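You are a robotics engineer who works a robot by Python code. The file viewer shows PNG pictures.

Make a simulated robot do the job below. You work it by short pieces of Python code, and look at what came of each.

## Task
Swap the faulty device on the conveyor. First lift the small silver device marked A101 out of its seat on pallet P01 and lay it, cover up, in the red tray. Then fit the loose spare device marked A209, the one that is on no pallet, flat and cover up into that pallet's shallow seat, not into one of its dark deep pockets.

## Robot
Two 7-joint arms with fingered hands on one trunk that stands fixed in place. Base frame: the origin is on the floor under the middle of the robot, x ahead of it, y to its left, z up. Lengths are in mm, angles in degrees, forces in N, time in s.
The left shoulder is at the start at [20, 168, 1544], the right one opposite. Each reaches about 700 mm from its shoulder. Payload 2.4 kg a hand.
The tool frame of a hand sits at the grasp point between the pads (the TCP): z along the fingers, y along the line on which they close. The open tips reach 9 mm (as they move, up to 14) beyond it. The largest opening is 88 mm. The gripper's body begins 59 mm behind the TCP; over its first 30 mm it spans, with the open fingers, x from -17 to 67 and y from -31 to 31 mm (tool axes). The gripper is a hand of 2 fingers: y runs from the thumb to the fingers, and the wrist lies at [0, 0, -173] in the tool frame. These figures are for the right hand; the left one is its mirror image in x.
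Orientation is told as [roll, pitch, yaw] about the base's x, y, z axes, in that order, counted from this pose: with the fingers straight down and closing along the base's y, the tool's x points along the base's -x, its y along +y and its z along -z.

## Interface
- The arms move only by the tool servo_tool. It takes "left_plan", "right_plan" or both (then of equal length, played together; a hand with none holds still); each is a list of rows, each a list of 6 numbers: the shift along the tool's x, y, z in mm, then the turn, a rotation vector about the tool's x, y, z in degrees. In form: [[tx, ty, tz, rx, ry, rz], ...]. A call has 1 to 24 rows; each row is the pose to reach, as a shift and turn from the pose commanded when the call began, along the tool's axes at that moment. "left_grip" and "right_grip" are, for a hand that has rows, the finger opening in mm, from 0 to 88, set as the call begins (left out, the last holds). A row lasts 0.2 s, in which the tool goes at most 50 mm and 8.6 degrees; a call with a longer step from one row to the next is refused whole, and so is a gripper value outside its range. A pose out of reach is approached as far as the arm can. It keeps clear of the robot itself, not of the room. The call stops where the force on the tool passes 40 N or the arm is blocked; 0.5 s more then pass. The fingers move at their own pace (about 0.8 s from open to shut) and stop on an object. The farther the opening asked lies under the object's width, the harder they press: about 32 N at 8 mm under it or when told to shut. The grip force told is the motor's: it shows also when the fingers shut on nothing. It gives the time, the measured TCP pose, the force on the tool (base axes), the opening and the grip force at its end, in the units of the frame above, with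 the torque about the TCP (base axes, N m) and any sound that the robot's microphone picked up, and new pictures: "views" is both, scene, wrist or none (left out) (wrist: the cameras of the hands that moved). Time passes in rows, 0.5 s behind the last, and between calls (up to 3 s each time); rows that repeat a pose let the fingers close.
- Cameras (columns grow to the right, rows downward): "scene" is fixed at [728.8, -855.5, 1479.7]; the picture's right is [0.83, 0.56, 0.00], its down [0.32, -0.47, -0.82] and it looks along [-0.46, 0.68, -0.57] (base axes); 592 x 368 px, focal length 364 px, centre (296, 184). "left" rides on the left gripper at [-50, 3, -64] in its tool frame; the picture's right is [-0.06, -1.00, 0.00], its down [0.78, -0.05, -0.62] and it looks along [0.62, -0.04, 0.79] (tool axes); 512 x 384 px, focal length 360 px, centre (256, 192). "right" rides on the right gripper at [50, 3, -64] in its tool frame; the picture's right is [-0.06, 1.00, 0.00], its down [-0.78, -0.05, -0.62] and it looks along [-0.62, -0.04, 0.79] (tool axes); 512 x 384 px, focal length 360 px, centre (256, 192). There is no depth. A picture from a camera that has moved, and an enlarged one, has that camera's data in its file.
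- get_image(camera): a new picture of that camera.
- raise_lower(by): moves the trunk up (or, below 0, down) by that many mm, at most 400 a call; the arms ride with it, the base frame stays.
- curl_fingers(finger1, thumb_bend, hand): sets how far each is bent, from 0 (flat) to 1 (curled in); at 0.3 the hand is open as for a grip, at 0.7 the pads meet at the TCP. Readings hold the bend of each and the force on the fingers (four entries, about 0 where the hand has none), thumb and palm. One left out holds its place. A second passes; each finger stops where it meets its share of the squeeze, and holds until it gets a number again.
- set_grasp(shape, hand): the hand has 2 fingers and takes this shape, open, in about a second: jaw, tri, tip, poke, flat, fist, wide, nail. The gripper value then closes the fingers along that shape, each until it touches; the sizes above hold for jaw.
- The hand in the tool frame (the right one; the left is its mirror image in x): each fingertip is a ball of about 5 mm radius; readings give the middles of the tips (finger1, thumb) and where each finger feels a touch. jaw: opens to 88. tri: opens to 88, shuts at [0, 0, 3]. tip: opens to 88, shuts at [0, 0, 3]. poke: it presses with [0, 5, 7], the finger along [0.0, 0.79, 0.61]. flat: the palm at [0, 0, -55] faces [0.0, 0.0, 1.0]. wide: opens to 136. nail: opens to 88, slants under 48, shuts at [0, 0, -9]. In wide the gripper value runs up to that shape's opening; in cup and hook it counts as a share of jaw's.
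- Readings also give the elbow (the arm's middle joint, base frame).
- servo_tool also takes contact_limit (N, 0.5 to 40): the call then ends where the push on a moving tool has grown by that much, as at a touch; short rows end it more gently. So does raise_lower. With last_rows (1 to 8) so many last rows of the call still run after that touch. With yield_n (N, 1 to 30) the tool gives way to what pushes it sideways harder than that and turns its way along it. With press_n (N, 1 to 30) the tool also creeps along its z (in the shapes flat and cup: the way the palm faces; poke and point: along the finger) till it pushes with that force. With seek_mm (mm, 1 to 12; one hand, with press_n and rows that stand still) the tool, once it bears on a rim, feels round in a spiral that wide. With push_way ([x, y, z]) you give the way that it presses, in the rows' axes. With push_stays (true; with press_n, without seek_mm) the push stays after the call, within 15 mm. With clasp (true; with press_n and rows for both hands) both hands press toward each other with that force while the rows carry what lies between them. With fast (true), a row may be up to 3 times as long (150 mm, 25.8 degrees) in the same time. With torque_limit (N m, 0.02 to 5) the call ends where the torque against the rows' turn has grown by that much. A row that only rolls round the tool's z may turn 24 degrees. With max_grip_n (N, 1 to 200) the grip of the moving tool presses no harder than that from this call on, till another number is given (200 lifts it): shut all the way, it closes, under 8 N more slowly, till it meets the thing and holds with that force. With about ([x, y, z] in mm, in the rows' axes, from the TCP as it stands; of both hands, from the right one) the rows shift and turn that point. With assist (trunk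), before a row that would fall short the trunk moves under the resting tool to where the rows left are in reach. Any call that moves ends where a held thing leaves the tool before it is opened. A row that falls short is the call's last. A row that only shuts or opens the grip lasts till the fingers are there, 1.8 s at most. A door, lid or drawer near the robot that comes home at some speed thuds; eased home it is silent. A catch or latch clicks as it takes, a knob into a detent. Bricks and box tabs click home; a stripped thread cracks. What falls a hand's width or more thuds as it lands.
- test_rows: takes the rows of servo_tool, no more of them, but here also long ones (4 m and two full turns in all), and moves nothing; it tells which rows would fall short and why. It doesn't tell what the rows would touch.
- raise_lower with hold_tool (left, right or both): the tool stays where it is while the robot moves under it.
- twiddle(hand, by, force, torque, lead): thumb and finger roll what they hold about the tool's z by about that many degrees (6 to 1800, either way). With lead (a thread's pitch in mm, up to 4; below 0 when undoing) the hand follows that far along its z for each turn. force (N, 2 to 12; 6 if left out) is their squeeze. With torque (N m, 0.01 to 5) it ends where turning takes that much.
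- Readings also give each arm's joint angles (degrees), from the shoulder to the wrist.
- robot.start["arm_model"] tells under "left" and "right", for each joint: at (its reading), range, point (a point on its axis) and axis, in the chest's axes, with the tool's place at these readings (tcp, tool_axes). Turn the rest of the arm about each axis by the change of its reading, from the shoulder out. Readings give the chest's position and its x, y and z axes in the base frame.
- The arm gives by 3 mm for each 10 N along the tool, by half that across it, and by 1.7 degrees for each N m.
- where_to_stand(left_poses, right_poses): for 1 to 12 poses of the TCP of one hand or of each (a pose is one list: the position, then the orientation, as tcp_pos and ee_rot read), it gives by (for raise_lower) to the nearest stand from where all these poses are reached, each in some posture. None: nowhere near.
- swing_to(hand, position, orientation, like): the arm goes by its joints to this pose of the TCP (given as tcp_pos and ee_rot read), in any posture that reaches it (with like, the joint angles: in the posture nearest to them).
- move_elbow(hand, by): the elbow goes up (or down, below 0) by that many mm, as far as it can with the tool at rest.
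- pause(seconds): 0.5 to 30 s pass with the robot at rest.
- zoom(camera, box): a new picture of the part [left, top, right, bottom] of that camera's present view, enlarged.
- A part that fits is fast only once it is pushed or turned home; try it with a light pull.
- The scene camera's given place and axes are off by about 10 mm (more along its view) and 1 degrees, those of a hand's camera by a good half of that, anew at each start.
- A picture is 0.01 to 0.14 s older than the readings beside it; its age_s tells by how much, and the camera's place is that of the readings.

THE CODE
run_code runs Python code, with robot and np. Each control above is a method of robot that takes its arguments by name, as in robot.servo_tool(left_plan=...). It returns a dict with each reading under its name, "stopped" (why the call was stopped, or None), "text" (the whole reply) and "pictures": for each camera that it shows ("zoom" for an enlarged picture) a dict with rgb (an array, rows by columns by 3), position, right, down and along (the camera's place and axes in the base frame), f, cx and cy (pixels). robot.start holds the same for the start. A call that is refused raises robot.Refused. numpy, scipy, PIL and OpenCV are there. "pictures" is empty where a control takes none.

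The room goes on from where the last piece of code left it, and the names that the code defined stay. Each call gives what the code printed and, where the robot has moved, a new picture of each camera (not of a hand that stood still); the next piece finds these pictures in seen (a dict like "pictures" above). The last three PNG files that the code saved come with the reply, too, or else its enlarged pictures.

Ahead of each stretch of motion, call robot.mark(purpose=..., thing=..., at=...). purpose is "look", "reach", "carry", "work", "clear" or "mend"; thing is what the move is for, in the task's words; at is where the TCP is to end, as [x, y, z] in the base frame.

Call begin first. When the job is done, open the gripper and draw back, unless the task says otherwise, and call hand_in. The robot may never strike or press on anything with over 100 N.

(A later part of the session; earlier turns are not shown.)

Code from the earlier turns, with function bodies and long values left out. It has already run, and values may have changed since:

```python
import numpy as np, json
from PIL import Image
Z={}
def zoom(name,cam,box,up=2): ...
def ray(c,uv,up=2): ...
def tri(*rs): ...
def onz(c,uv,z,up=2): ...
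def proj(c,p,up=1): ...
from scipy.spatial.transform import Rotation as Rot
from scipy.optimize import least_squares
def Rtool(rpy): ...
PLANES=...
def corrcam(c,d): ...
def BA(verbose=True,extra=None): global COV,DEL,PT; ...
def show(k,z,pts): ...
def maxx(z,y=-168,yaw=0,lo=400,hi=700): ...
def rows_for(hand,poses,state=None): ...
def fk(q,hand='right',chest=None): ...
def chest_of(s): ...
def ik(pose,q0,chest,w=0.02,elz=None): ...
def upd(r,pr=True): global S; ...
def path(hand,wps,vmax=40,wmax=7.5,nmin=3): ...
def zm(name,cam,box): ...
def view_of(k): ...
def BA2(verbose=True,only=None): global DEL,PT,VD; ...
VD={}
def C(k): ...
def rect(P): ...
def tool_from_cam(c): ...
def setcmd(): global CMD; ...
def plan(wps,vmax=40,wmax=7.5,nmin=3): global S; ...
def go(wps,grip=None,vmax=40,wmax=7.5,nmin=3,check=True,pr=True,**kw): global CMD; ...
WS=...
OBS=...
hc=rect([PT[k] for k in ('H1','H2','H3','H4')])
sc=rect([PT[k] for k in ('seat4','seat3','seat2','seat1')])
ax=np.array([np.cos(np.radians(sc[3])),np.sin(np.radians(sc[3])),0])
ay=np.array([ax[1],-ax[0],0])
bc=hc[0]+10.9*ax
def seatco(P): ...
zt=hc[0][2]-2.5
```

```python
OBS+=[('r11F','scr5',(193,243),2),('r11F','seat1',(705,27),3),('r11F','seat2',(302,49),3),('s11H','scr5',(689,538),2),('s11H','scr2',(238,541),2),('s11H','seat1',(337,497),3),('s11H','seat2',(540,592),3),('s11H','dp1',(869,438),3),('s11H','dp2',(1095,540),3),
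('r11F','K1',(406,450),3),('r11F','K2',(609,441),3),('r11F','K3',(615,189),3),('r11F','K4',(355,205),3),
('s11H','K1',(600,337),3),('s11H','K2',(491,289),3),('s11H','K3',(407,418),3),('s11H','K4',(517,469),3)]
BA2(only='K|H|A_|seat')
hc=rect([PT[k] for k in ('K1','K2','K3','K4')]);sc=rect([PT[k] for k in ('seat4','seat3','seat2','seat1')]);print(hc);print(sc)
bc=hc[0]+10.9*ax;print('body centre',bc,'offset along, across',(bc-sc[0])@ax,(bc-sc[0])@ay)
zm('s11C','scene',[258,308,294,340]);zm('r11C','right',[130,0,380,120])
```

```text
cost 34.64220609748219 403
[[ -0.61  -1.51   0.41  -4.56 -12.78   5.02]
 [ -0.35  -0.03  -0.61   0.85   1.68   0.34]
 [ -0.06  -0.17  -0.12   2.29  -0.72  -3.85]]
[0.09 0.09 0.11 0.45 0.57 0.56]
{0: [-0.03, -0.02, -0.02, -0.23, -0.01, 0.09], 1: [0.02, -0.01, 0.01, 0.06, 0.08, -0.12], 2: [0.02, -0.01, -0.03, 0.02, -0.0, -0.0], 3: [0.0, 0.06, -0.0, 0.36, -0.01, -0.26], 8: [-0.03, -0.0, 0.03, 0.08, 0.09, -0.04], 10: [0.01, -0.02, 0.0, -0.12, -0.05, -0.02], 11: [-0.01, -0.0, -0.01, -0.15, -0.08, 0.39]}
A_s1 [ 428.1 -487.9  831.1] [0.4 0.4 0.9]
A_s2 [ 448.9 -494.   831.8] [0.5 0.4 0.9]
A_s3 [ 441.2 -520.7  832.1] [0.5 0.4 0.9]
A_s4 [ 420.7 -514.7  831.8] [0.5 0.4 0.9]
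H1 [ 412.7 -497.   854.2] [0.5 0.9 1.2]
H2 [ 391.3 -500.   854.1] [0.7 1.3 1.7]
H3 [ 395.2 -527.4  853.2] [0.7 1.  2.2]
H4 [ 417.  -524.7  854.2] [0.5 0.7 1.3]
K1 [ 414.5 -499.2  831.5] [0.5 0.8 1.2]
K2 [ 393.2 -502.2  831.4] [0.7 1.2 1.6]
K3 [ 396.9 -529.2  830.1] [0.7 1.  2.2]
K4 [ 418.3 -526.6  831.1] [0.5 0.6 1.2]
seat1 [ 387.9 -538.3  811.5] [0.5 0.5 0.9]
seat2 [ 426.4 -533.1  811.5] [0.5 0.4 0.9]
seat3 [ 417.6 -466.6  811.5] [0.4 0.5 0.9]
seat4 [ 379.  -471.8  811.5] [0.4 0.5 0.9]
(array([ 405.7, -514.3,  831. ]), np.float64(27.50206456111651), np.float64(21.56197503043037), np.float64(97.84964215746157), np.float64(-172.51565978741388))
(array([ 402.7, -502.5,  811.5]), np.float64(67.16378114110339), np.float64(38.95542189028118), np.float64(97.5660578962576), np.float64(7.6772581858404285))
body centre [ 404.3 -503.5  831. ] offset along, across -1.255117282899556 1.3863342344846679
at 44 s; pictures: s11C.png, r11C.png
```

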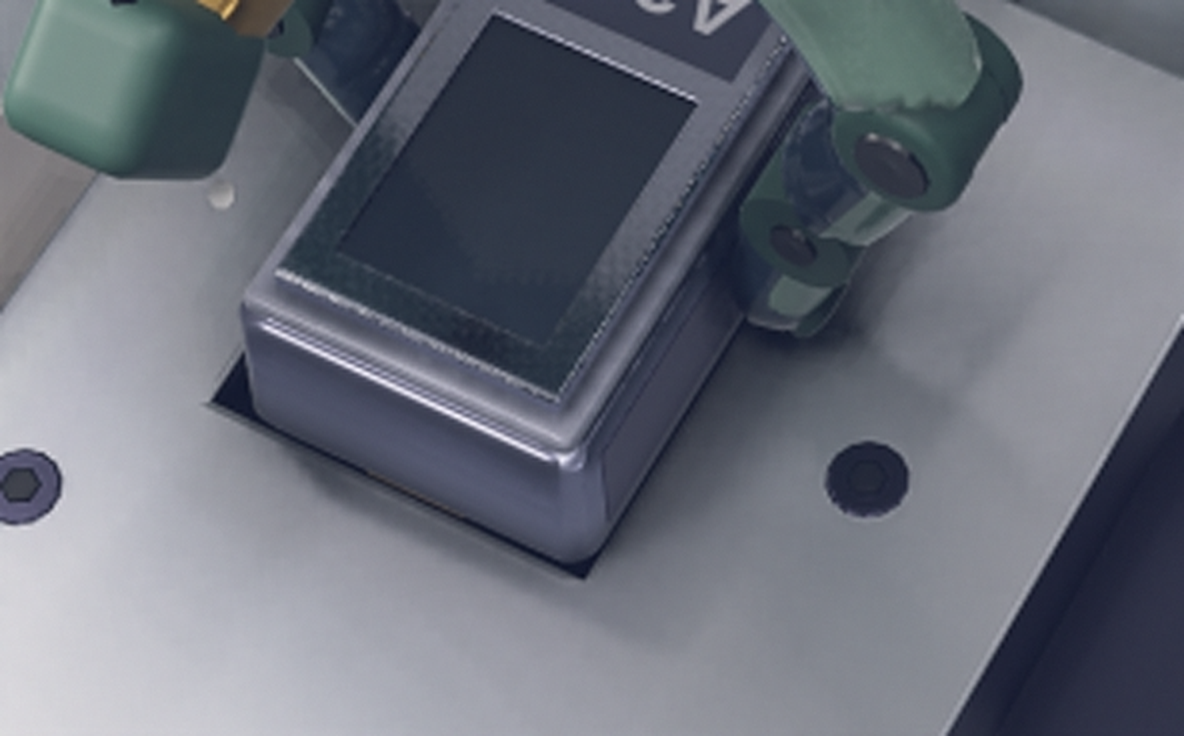

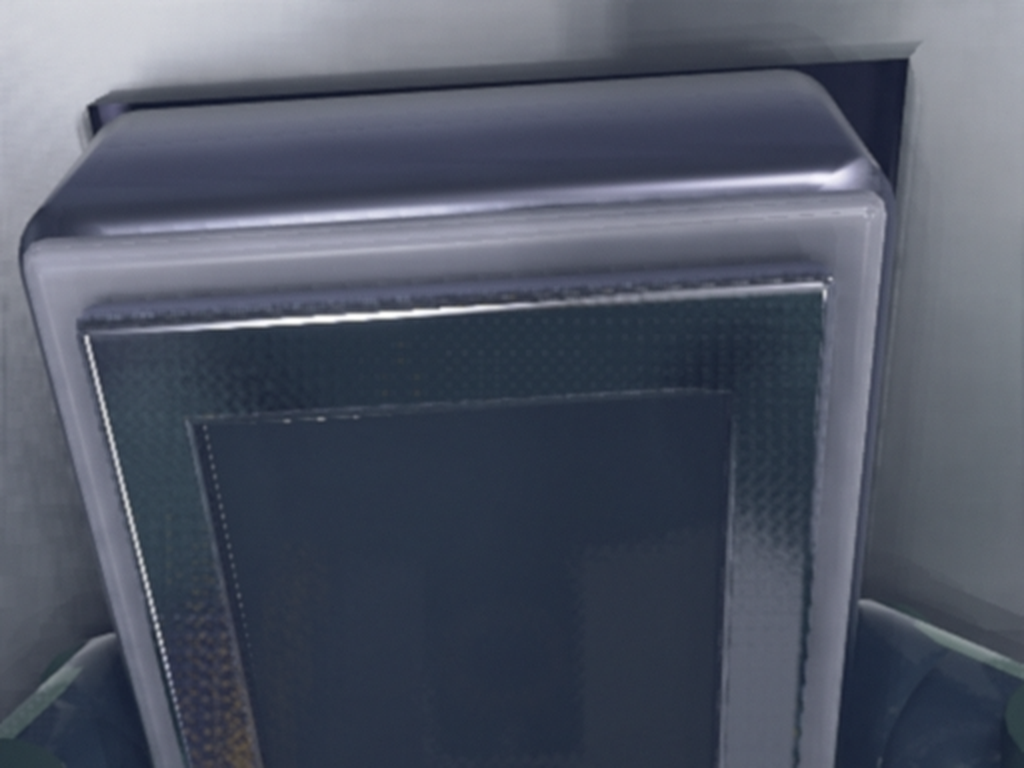

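```python
robot.mark(purpose='clear',thing='spare device A209 in the seat',at=[385,-520,985])
r=upd(robot.servo_tool(right_plan=[[0]*6],right_grip=60))
zm('r12F','right',[0,0,512,384]); zm('s12C','scene',[250,295,310,345])
```

```text
stopped: None
   clock 44.9
   right_tcp_pos [404.1, -505.5, 821.5]
   right_ee_rot [0.1, 0.1, 97.5]
   right_ft_force [-0.4, -0.4, -0.3]
   right_moment [-0.03, 0.02, 0.01]
   right_gripper_width 57.8
   right_grip_force 0.1
   right_fingertips [[-0.7, 34.8, 3.7], [-0.5, -35.9, 2.7]]
   right_finger forces [0.0, 0.0, 0.0, 0.0, 0.0, 0.1]
   right_joint angles [81.8, 69.7, -76.9, 54.9, -93.7, 85.5, -22.8]
   right_elbow [169.9, -412.8, 1018.3]
   left_tcp_pos [202.7, 187.5, 739.1]
   left_elbow [113.0, 415.6, 944.0]
   chest position [36.4, -1.2, 1045.8]
at 45 s; pictures: scene, right, r12F.png, s12C.png
```

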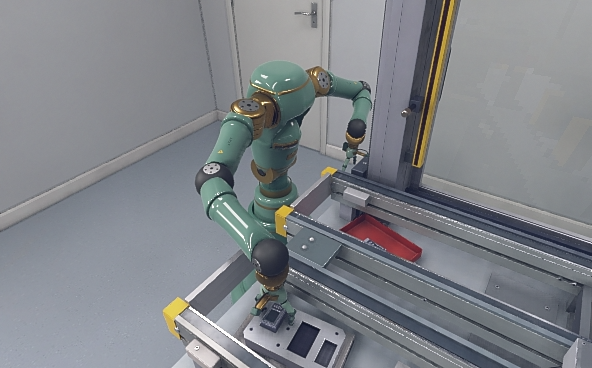

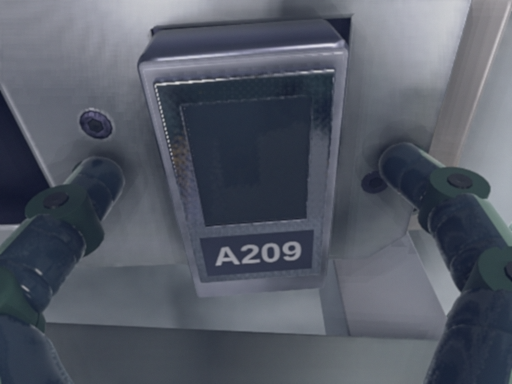

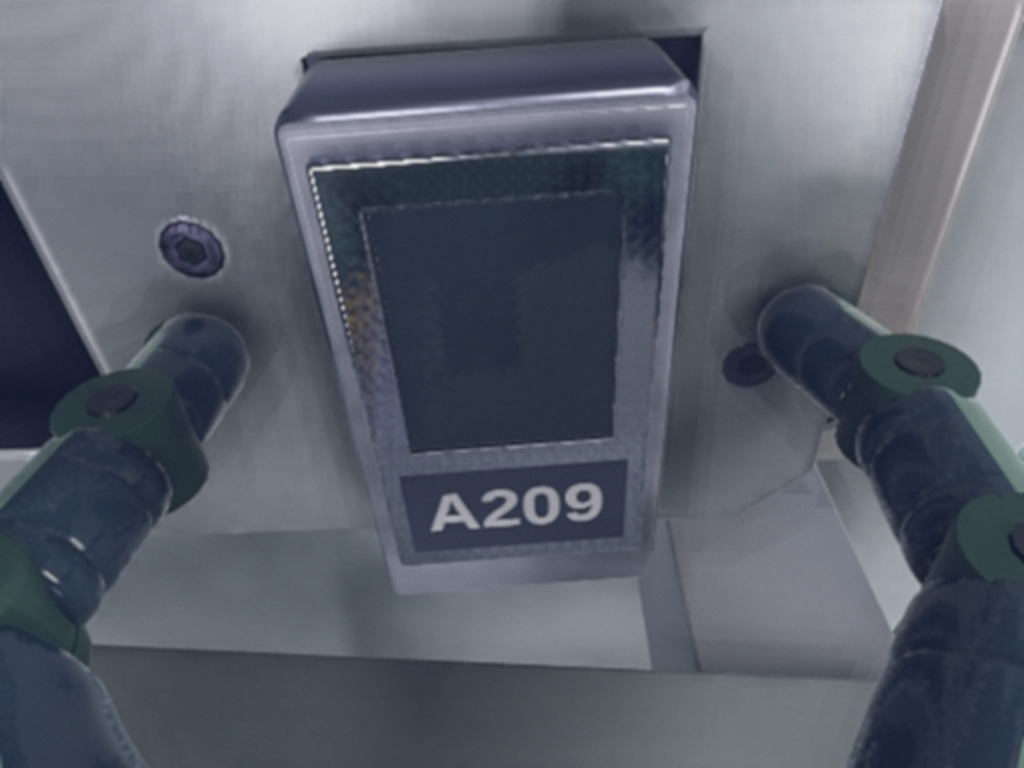

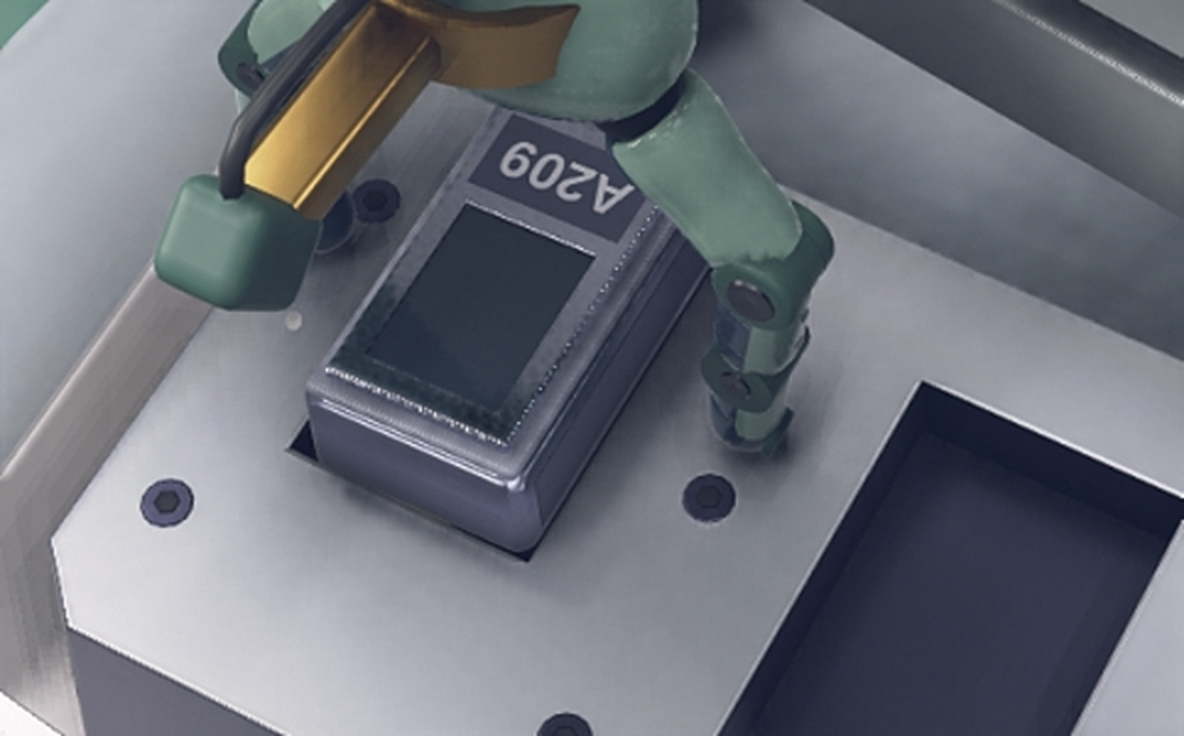

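```python
import cv2
from scipy.ndimage import map_coordinates, gaussian_filter
def edge_line(img,a,b,half=7,n=30,t0=.12,t1=.88):
    a=np.array(a,float)/2;b=np.array(b,float)/2;d=(b-a)/np.linalg.norm(b-a);nn=np.array([-d[1],d[0]])
    s=np.arange(-half/2,half/2+.01,.1);pts=[]
    for t in np.linspace(t0,t1,n):
        c=a+(b-a)*t;prof=0
        for o in(-1.5,0,1.5):
            q=c+o*d+s[:,None]*nn;prof=prof+map_coordinates(img,[q[:,1]-.5,q[:,0]-.5],order=3)
        gq=np.abs(np.gradient(prof));pts.append(c+s[np.argmax(gq)]*nn)
    pts=np.array(pts)*2
    vx,vy,x0,y0=cv2.fitLine(pts.astype(np.float32),cv2.DIST_HUBER,0,.01,.01).ravel()
    return np.cross([x0,y0,1],[x0+vx,y0+vy,1])
def quad(k,pts):
    img=gaussian_filter(Z[k]['rgb'].astype(float).mean(2),.6)
    L=[edge_line(img,pts[i],pts[(i+1)%4]) for i in range(4)]
    out=[np.cross(L[i-1],L[i]) for i in range(4)]
    return np.array([o[:2]/o[2] for o in out])
Q={'r9F':[[(403,446),(605,439),(611,188),(349,204)],[(406,544),(616,538),(620,461),(391,469)]],
'r10F':[[(403,446),(605,439),(611,188),(349,204)],[(406,544),(616,538),(620,461),(391,469)]],
'r11F':[[(406,450),(609,441),(615,189),(355,205)],[(409,548),(619,540),(623,462),(394,472)]],
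'r12F':[[(411,453),(613,438),(623,191),(361,209)],[(414,552),(623,537),(628,460),(399,476)]]}
QQ={k:np.vstack([quad(k,q) for q in v]) for k,v in Q.items()}
for k in QQ:print(k,QQ[k].round(1).tolist())
M=np.array([onz(C('r9F'),u,923.2) for u in QQ['r9F']]);M0=M.mean(0);M=M-M0
for k in ('r10F','r11F','r12F'):
    c=C(k)
    def f(x):
        R=Rot.from_euler('xyz',x[3:],degrees=True).as_matrix()
        return np.concatenate([proj(c,x[:3]+R@m,2)-u for m,u in zip(M,QQ[k])])
    s=least_squares(f,[404,-503,831 if k!='r10F' else 854,0,0,-82]);print(k,np.array2string(s.x,precision=2),np.abs(s.fun).max().round(1))
zm('r12a','right',[130,5,230,80]);zm('r12b','right',[275,0,375,75]);zm('s12D','scene',[262,304,296,336])
```

```text
r9F [[401.4, 446.8], [605.2, 438.1], [612.2, 191.0], [348.8, 204.9], [407.3, 544.9], [617.0, 538.8], [620.1, 459.7], [390.2, 469.2]]
r10F [[400.6, 445.5], [603.5, 437.4], [610.3, 184.9], [347.6, 199.4], [407.6, 545.0], [616.4, 537.5], [619.9, 459.9], [389.8, 468.3]]
r11F [[404.3, 449.1], [607.2, 439.2], [616.9, 187.1], [352.7, 202.1], [410.1, 548.7], [619.3, 539.7], [623.9, 461.7], [392.8, 471.9]]
r12F [[410.7, 453.0], [612.3, 437.6], [624.9, 188.0], [361.7, 207.6], [415.2, 552.6], [623.2, 536.8], [628.3, 459.2], [398.7, 476.5]]
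r10F [ 402.52 -500.58  853.86   -0.05    0.3   -81.72] 1.6
r11F [ 404.2  -502.22  830.7     0.64    0.56  -82.31] 1.5
r12F [ 403.2  -502.63  830.38    3.26    0.43  -82.52] 1.6
at 45 s; pictures: r12a.png, r12b.png, s12D.png
```

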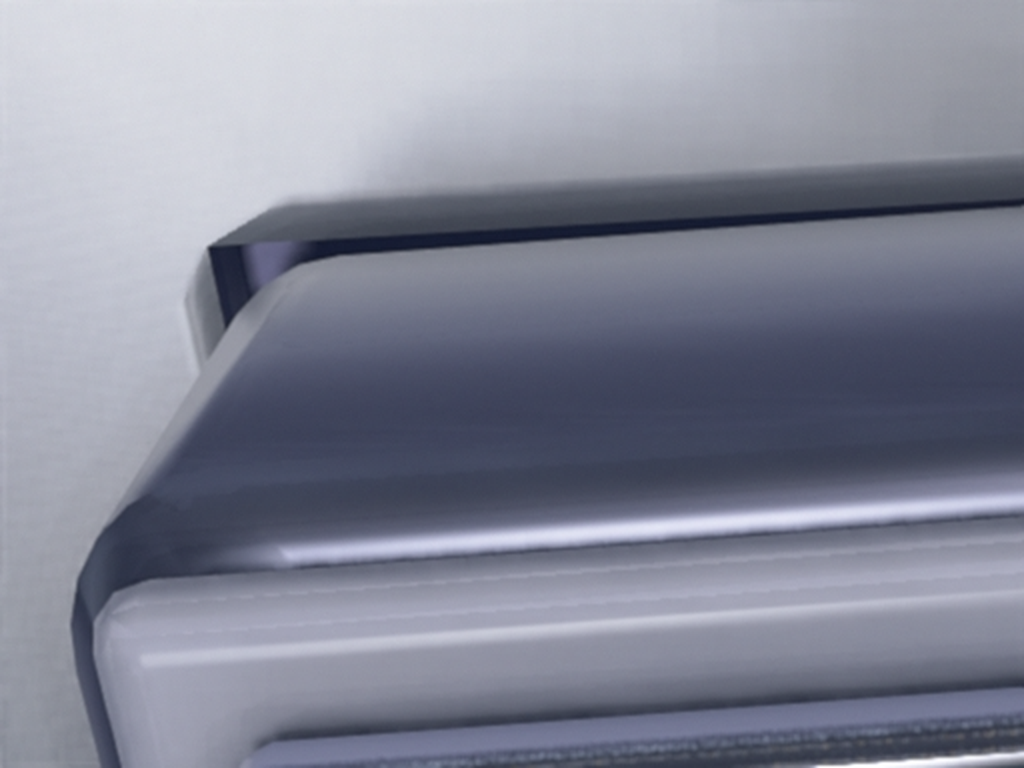

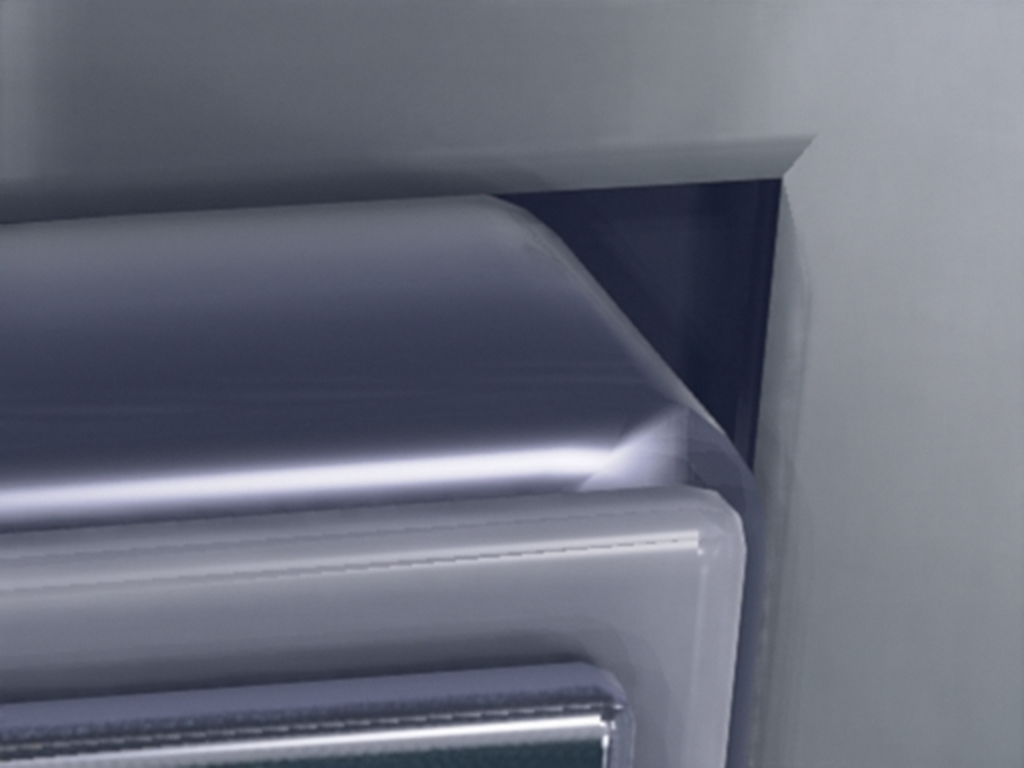

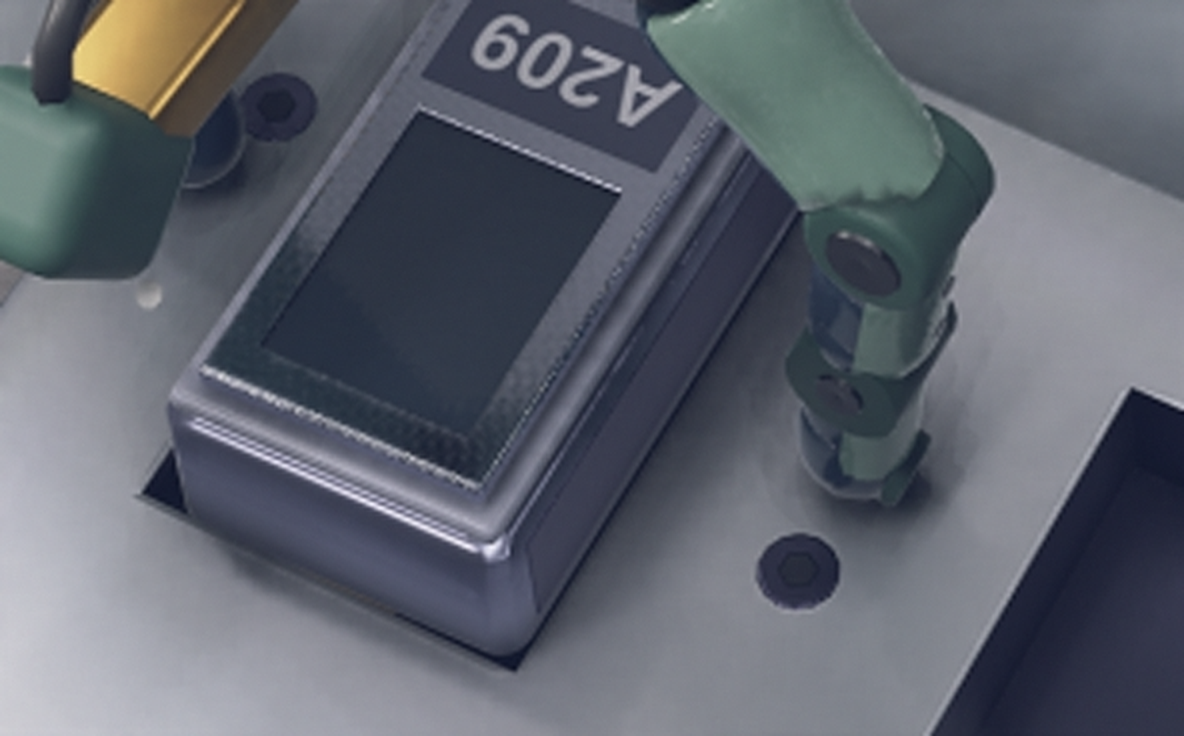

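```python
zt=PT['seat1'][2]
a=show('r12a',zt-0.7,[(208,246),(226,330)]);b=show('r12b',zt-0.7,[(782,178),(755,470)])
print('inner corners',seatco(a),seatco(b))
print('far corners',seatco(show('r3F',zt-.7,[(676,279),(900,189)])),seatco(show('r2S',zt-.7,[(497,651),(778,509),(119,105)])))
def devpose(k,q0):
    c=C(k);U=np.vstack([quad(k,q) for q in q0])
    def f(x):
        R=Rot.from_euler('xyz',x[3:],degrees=True).as_matrix()
        return np.concatenate([proj(c,x[:3]+R@m,2)-u for m,u in zip(M,U)])
    s=least_squares(f,[404,-503,831,0,0,-82]);R=Rot.from_euler('xyz',s.x[3:],degrees=True).as_matrix()
    bot=s.x[:3]+R@BOT
    print(k,'rpy',np.round(s.x[3:],2).tolist(),'bottom centre (along, across)',seatco(bot[None]),'z rel. pallet top',round(bot[2]-zt,2),'res',np.abs(s.fun).max().round(1))
    return s.x,bot
o=show('r9F',920.5,[(390,587),(646,578),(688,95),(267,120)])
BOT=np.r_[o.mean(0)[:2],902.6]-M0;print(BOT,rect(o))
for k in ('r10F','r11F','r12F'):devpose(k,Q[k])
print('scr5',seatco(show('r12F',zt,[(191,248)])),seatco(PT['scr5'][None]))
```

```text
r12a 810.7562664486622 [[426.6, -533.0], [426.4, -531.5]]
r12b 810.7562664486622 [[387.2, -538.2], [386.5, -532.9]]
inner corners [[-33.5, 19.6], [-31.9, 19.6]] [[-33.4, -20.1], [-28.0, -20.2]]
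r3F 810.7562664486622 [[417.4, -466.7], [379.2, -471.5]]
r2S 810.7562664486622 [[417.7, -466.5], [379.2, -471.8], [426.5, -533.0]]
far corners [[33.5, 19.3], [33.8, -19.2]] [[33.6, 19.6], [33.5, -19.2], [-33.4, 19.5]]
r9F 920.5 [[402.7, -356.0], [403.0, -390.6], [465.9, -390.4], [465.9, -356.3]]
[  1.   -0.  -20.6] (array([ 434.4, -373.3,  920.5]), np.float64(63.075449483019774), np.float64(34.35086906940675), np.float64(179.9560425695255), np.float64(-89.7979668088389))
r10F rpy [-0.05, 0.3, -81.72] bottom centre (along, across) [[1.0, -0.0]] z rel. pallet top 21.8 res 1.6
r11F rpy [0.64, 0.56, -82.31] bottom centre (along, across) [[-0.7, 1.7]] z rel. pallet top -1.37 res 1.5
r12F rpy [3.26, 0.43, -82.52] bottom centre (along, across) [[-1.0, 1.6]] z rel. pallet top -1.65 res 1.6
r12F 811.4562664486623 [[441.4, -511.2]]
scr5 [[-13.8, 37.1]] [[-13.8, 37.0]]
at 45 s; pictures: none, as the robot has not moved
```

```python
robot.mark(purpose='mend',thing='spare device A209, one edge on the rim of the seat',at=[402.5,-504.3,822])
r=upd(robot.servo_tool(right_plan=[[0,1.6,-1.2,0,0,0]]*5,right_grip=28,max_grip_n=9))
zm('r13F','right',[0,0,512,384]); zm('s13C','scene',[262,304,296,336])
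print(tool_from_cam(Z['r13F']))
```

```text
stopped: None
   clock 46.2
   right_tcp_pos [401.7, -506.3, 822.8]
   right_ee_rot [0.1, 0.1, 97.5]
   right_ft_force [-0.2, -0.2, -0.2]
   right_moment [0.0, 0.0, -0.01]
   right_gripper_width 32.0
   right_grip_force 9.3
   right_fingertips [[0.3, 19.3, 3.8], [0.5, -21.9, 3.0]]
   right_finger forces [7.9, 0.0, 0.0, 0.1, 7.9, 0.0]
   right_joint angles [81.9, 70.2, -76.8, 55.7, -93.7, 85.7, -22.6]
   right_elbow [166.7, -415.5, 1018.3]
   left_tcp_pos [202.7, 187.5, 739.1]
   left_elbow [113.0, 415.6, 944.0]
   chest position [36.4, -1.3, 1045.8]
(array([ 404. , -505.5,  823. ]), array([ 0.1,  0.3, 97.8]))
at 46 s; pictures: scene, right, r13F.png, s13C.png
```

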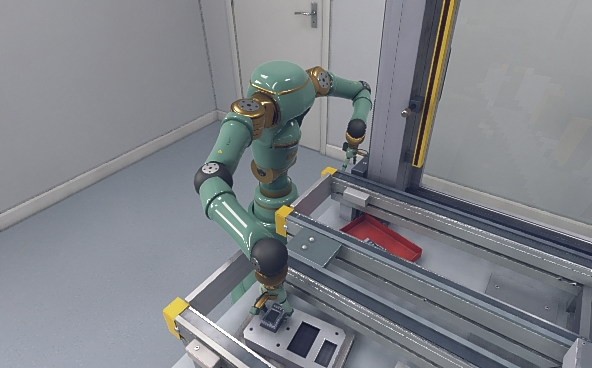

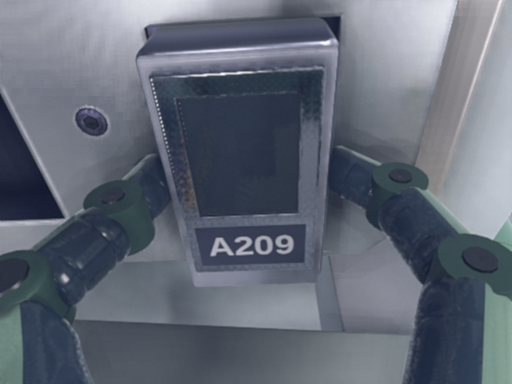

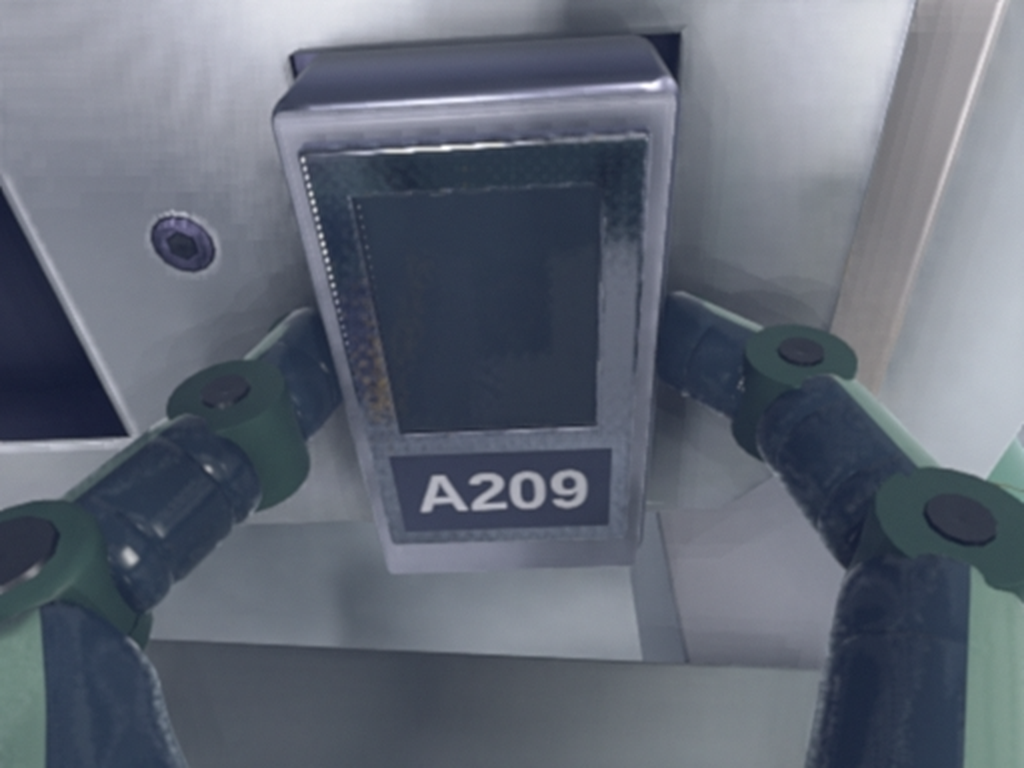

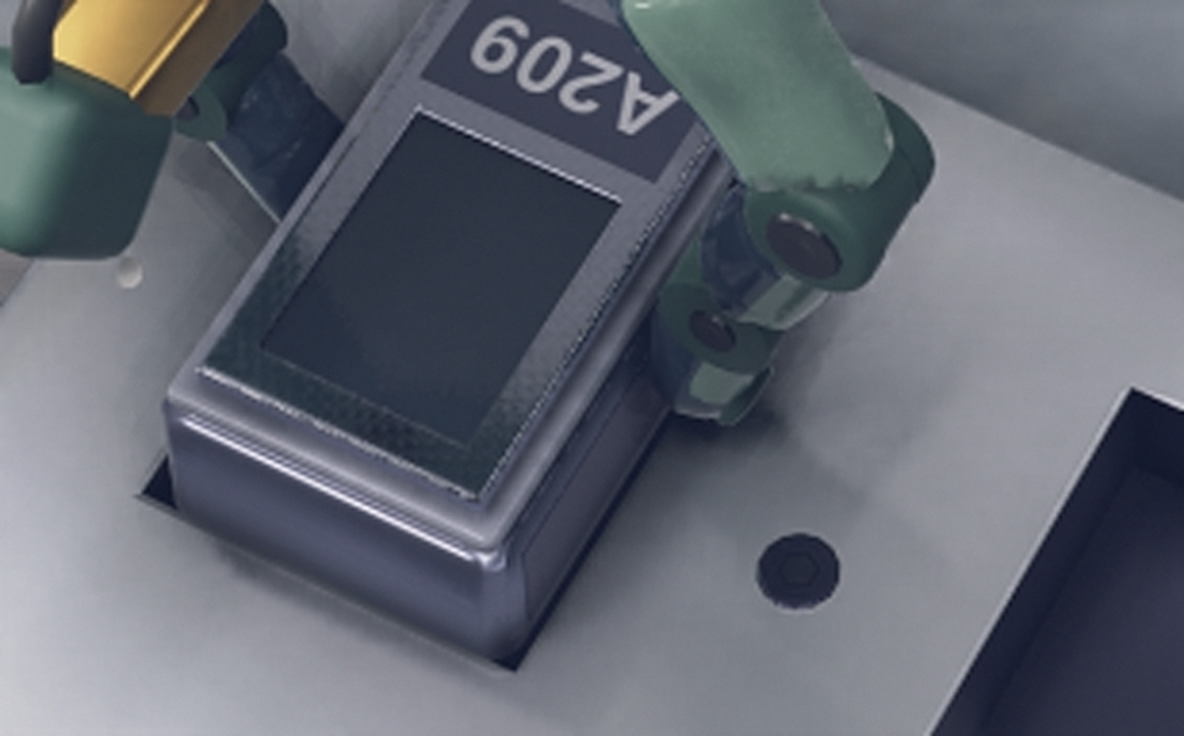

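```python
ref={'scr5':PT['scr5'],'c2':a[0],'c1':b[0]}
def fixview(k,obs):
    v=view_of(k)
    def f(x):
        c=corrcam(Z[k],DEL[1]+x)
        return np.concatenate([(proj(c,ref[n],2)-np.array(u))/1.5 for n,u in obs.items()]+[x/np.array([.15,.15,.15,1.5,1.5,1.0])])
    s=least_squares(f,np.zeros(6));VD[v]=s.x;print('view fix',np.round(s.x,2).tolist(),np.abs(s.fun).max().round(1))
fixview('r13F',{'scr5':(183,242),'c2':(290,55),'c1':(682,32)})
x,bot=devpose('r13F',[[(399,435),(597,425),(602,185),(351,198)],[(404,531),(608,524),(612,448),(389,457)]])
```

```text
view fix [0.01, 0.01, 0.04, 1.74, 0.47, -0.8] 1.2
r13F rpy [-0.15, 0.39, -82.35] bottom centre (along, across) [[-0.8, 0.3]] z rel. pallet top -2.71 res 1.4
at 46 s; pictures: none, as the robot has not moved
```

```python
robot.mark(purpose='clear',thing='spare device A209 in the seat',at=[370,-525,990])
r=upd(robot.servo_tool(right_plan=[[0]*6],right_grip=66),pr=False)
zm('r14F','right',[0,0,512,384])
CMD=np.array([402.3,-505.7,823,0.1,0.1,97.5])
r=go([[402,-507,880,0,0,97.5],[370,-525,990,0,0,97.5]],grip=88,vmax=28)
zm('r15F','right',[0,0,512,384]);zm('s15C','scene',[235,290,335,355]);zm('s15T','scene',[290,195,440,288])
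```

```text
stopped: None
   clock 49.6
   right_tcp_pos [368.1, -524.6, 992.1]
   right_ee_rot [0.1, 0.1, 97.5]
   right_ft_force [-0.8, -0.6, -0.3]
   right_moment [0.01, -0.04, 0.02]
   right_gripper_width 87.8
   right_grip_force 0.2
   right_fingertips [[-0.4, 49.3, 4.2], [-0.1, -50.1, 3.2]]
   right_finger forces [0.0, 0.0, 0.0, 0.0, 0.1, 0.0]
   right_joint angles [106.7, 71.6, -70.6, 53.3, -105.5, 114.0, -28.6]
   right_elbow [159.1, -415.1, 1068.9]
   left_tcp_pos [202.8, 187.5, 739.1]
   left_elbow [113.8, 412.8, 941.4]
   chest position [36.3, -1.3, 1045.8]
rows 7 cmd [ 370.  -525.   990.     0.     0.    97.5]
at 50 s; pictures: scene, right, r15F.png, s15C.png, s15T.png
```

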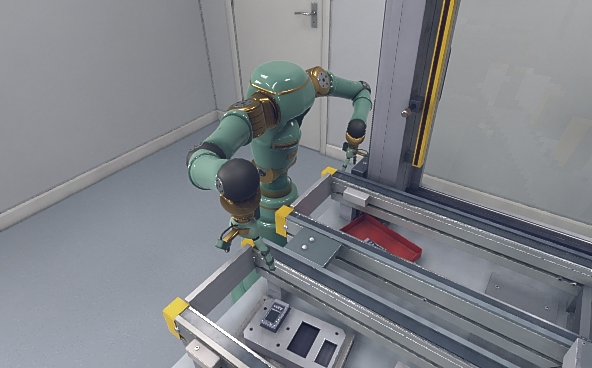

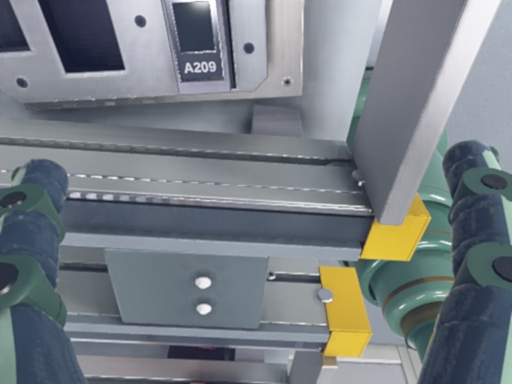

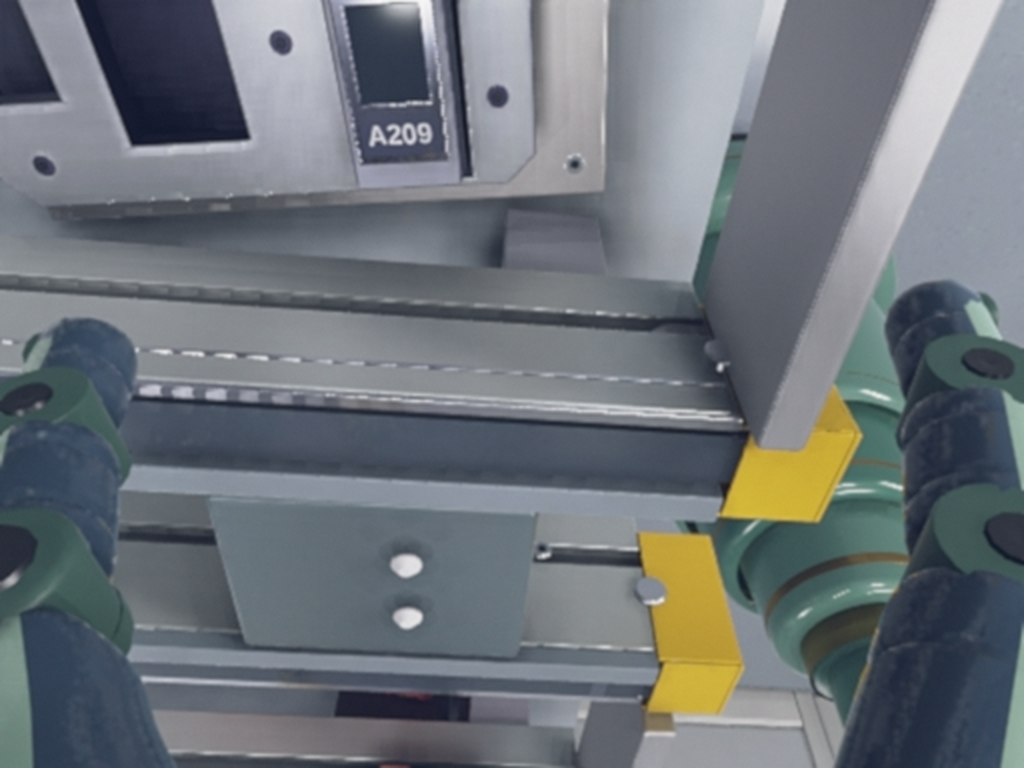

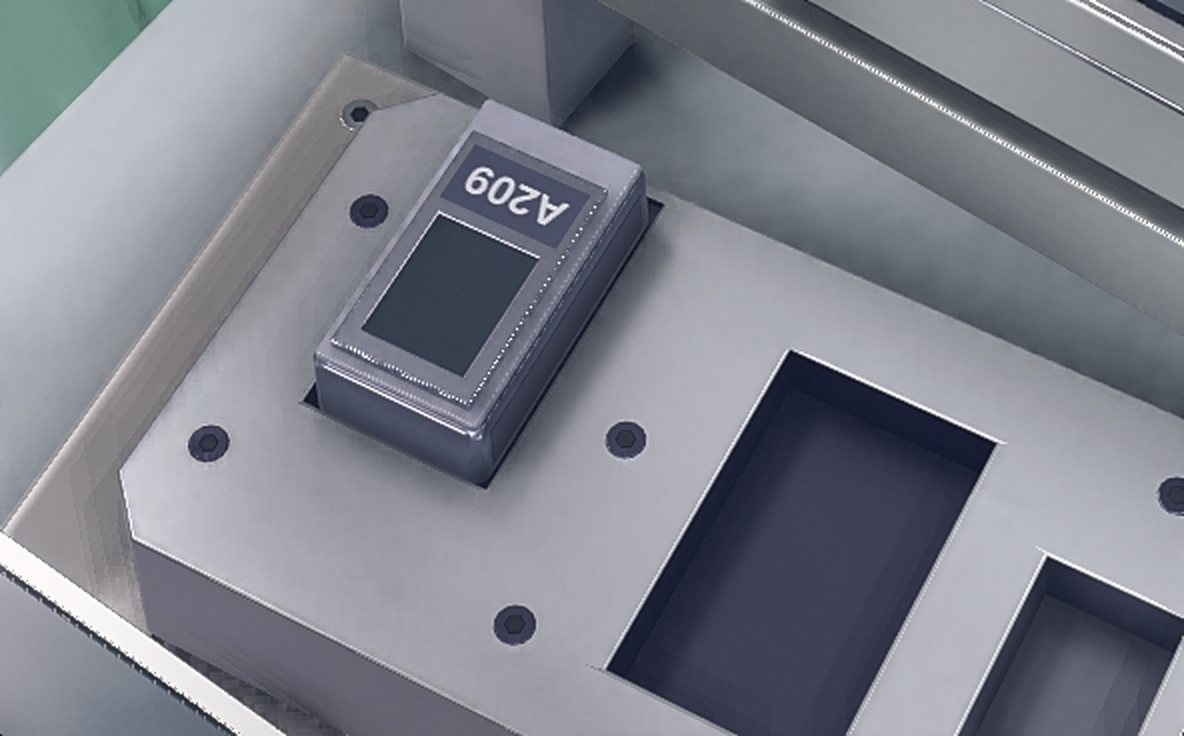

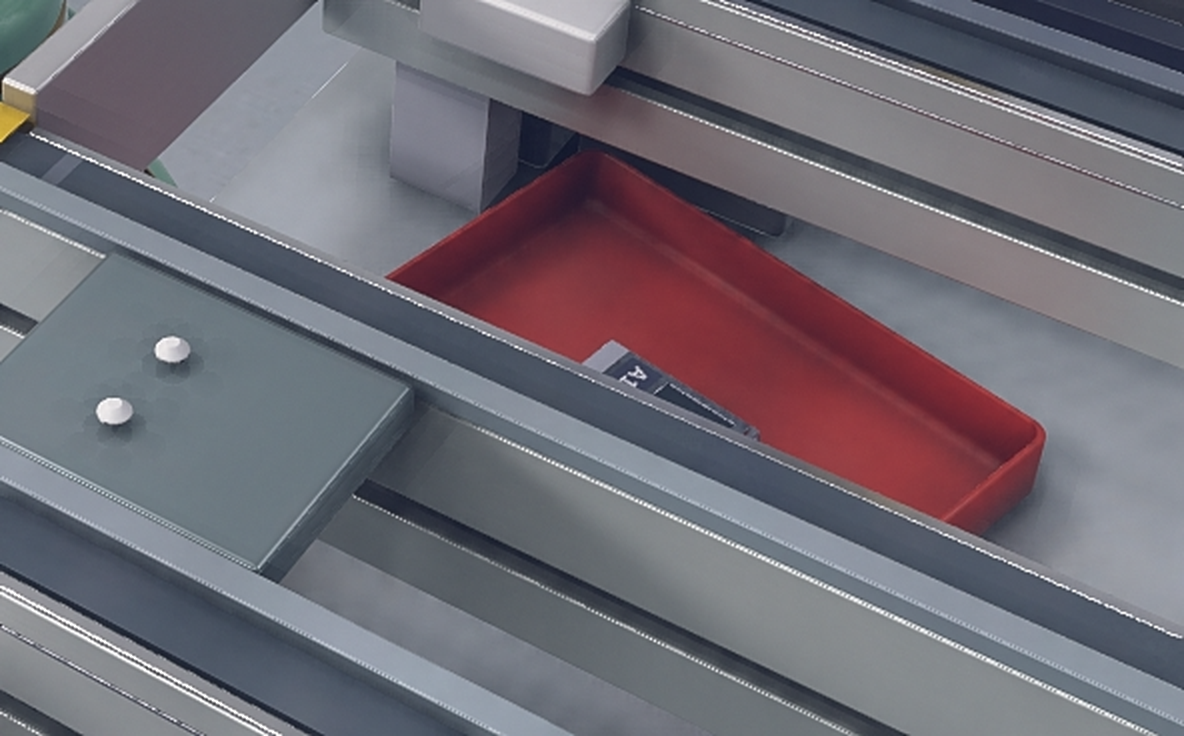

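```python
fixview('r14F',{'scr5':(183,242),'c2':(290,55),'c1':(682,32)})
x,bot=devpose('r14F',[[(399,435),(597,425),(602,185),(351,198)],[(404,531),(608,524),(612,448),(389,457)]])
for k,u in {'1':((540,257),(433,103)),'2':((440,211),(361,106)),'3':((362,330),(346,5)),'4':((463,378),(422,1))}.items(): pass
P4=[tri(ray(C('s15C'),s_),ray(C('r15F'),r_))[0] for s_,r_ in [((540,257),(361,106)),((440,211),(433,103)),((362,330),(422,1)),((463,378),(346,5))]]
print(np.array(P4),'pallet top',zt)
zm('s16C','scene',[255,296,305,338])
Image.open('r14F.png').save('r14F_copy.png')
```

```text
view fix [0.01, 0.01, 0.04, 1.65, 0.35, -0.66] 1.1
r14F rpy [-0.16, 0.63, -82.25] bottom centre (along, across) [[-0.8, 0.4]] z rel. pallet top -2.92 res 1.3
[[ 413.3 -498.3  828.8]
 [ 391.3 -500.4  827.4]
 [ 394.8 -528.1  826.7]
 [ 416.4 -525.7  827.4]] pallet top 811.4562664486623
at 50 s; pictures: s16C.png, r14F_copy.png
```

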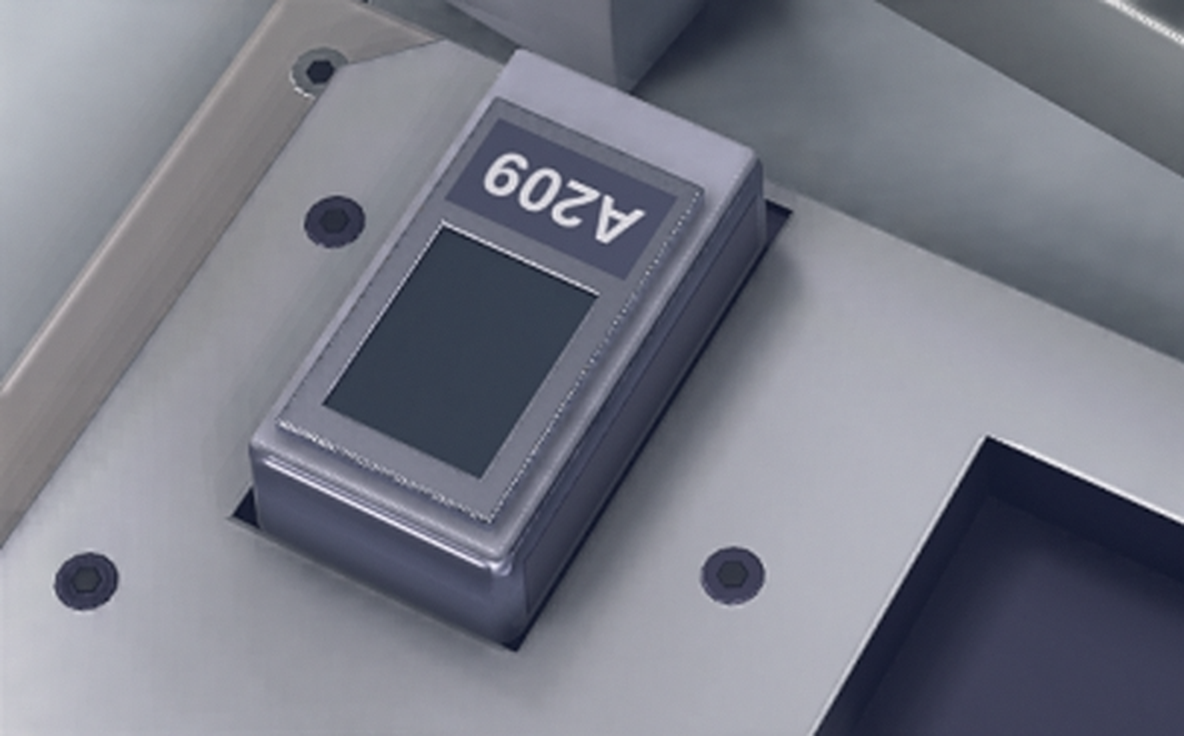

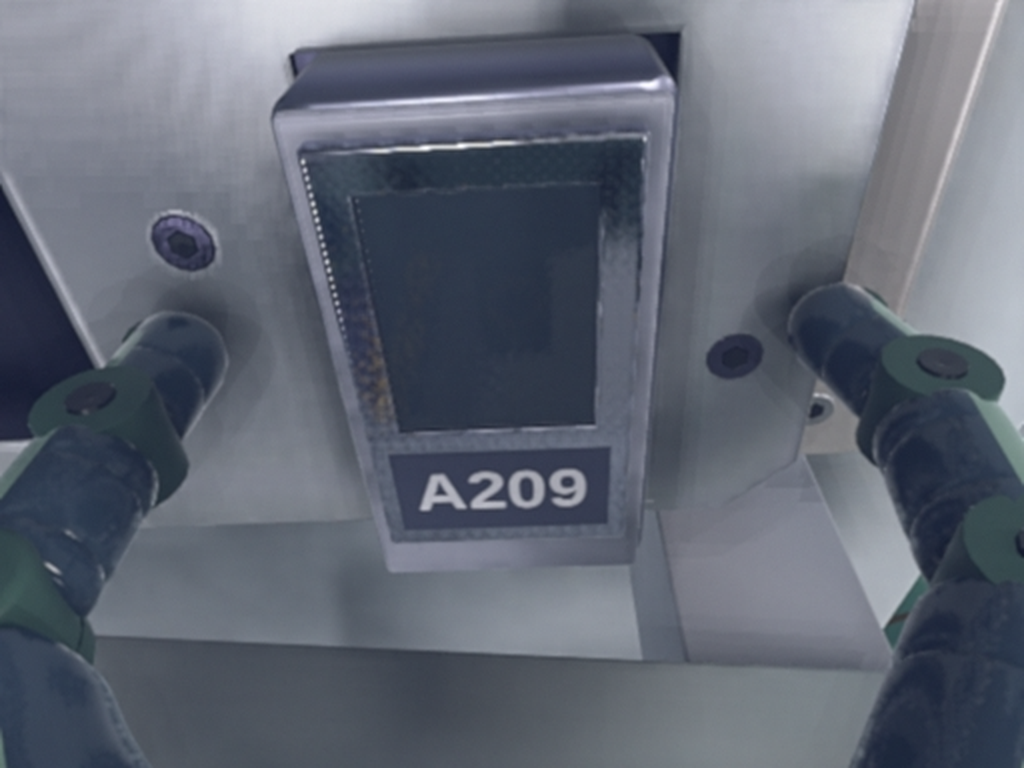

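Request:
hand_in()

```text
Handed in.
```

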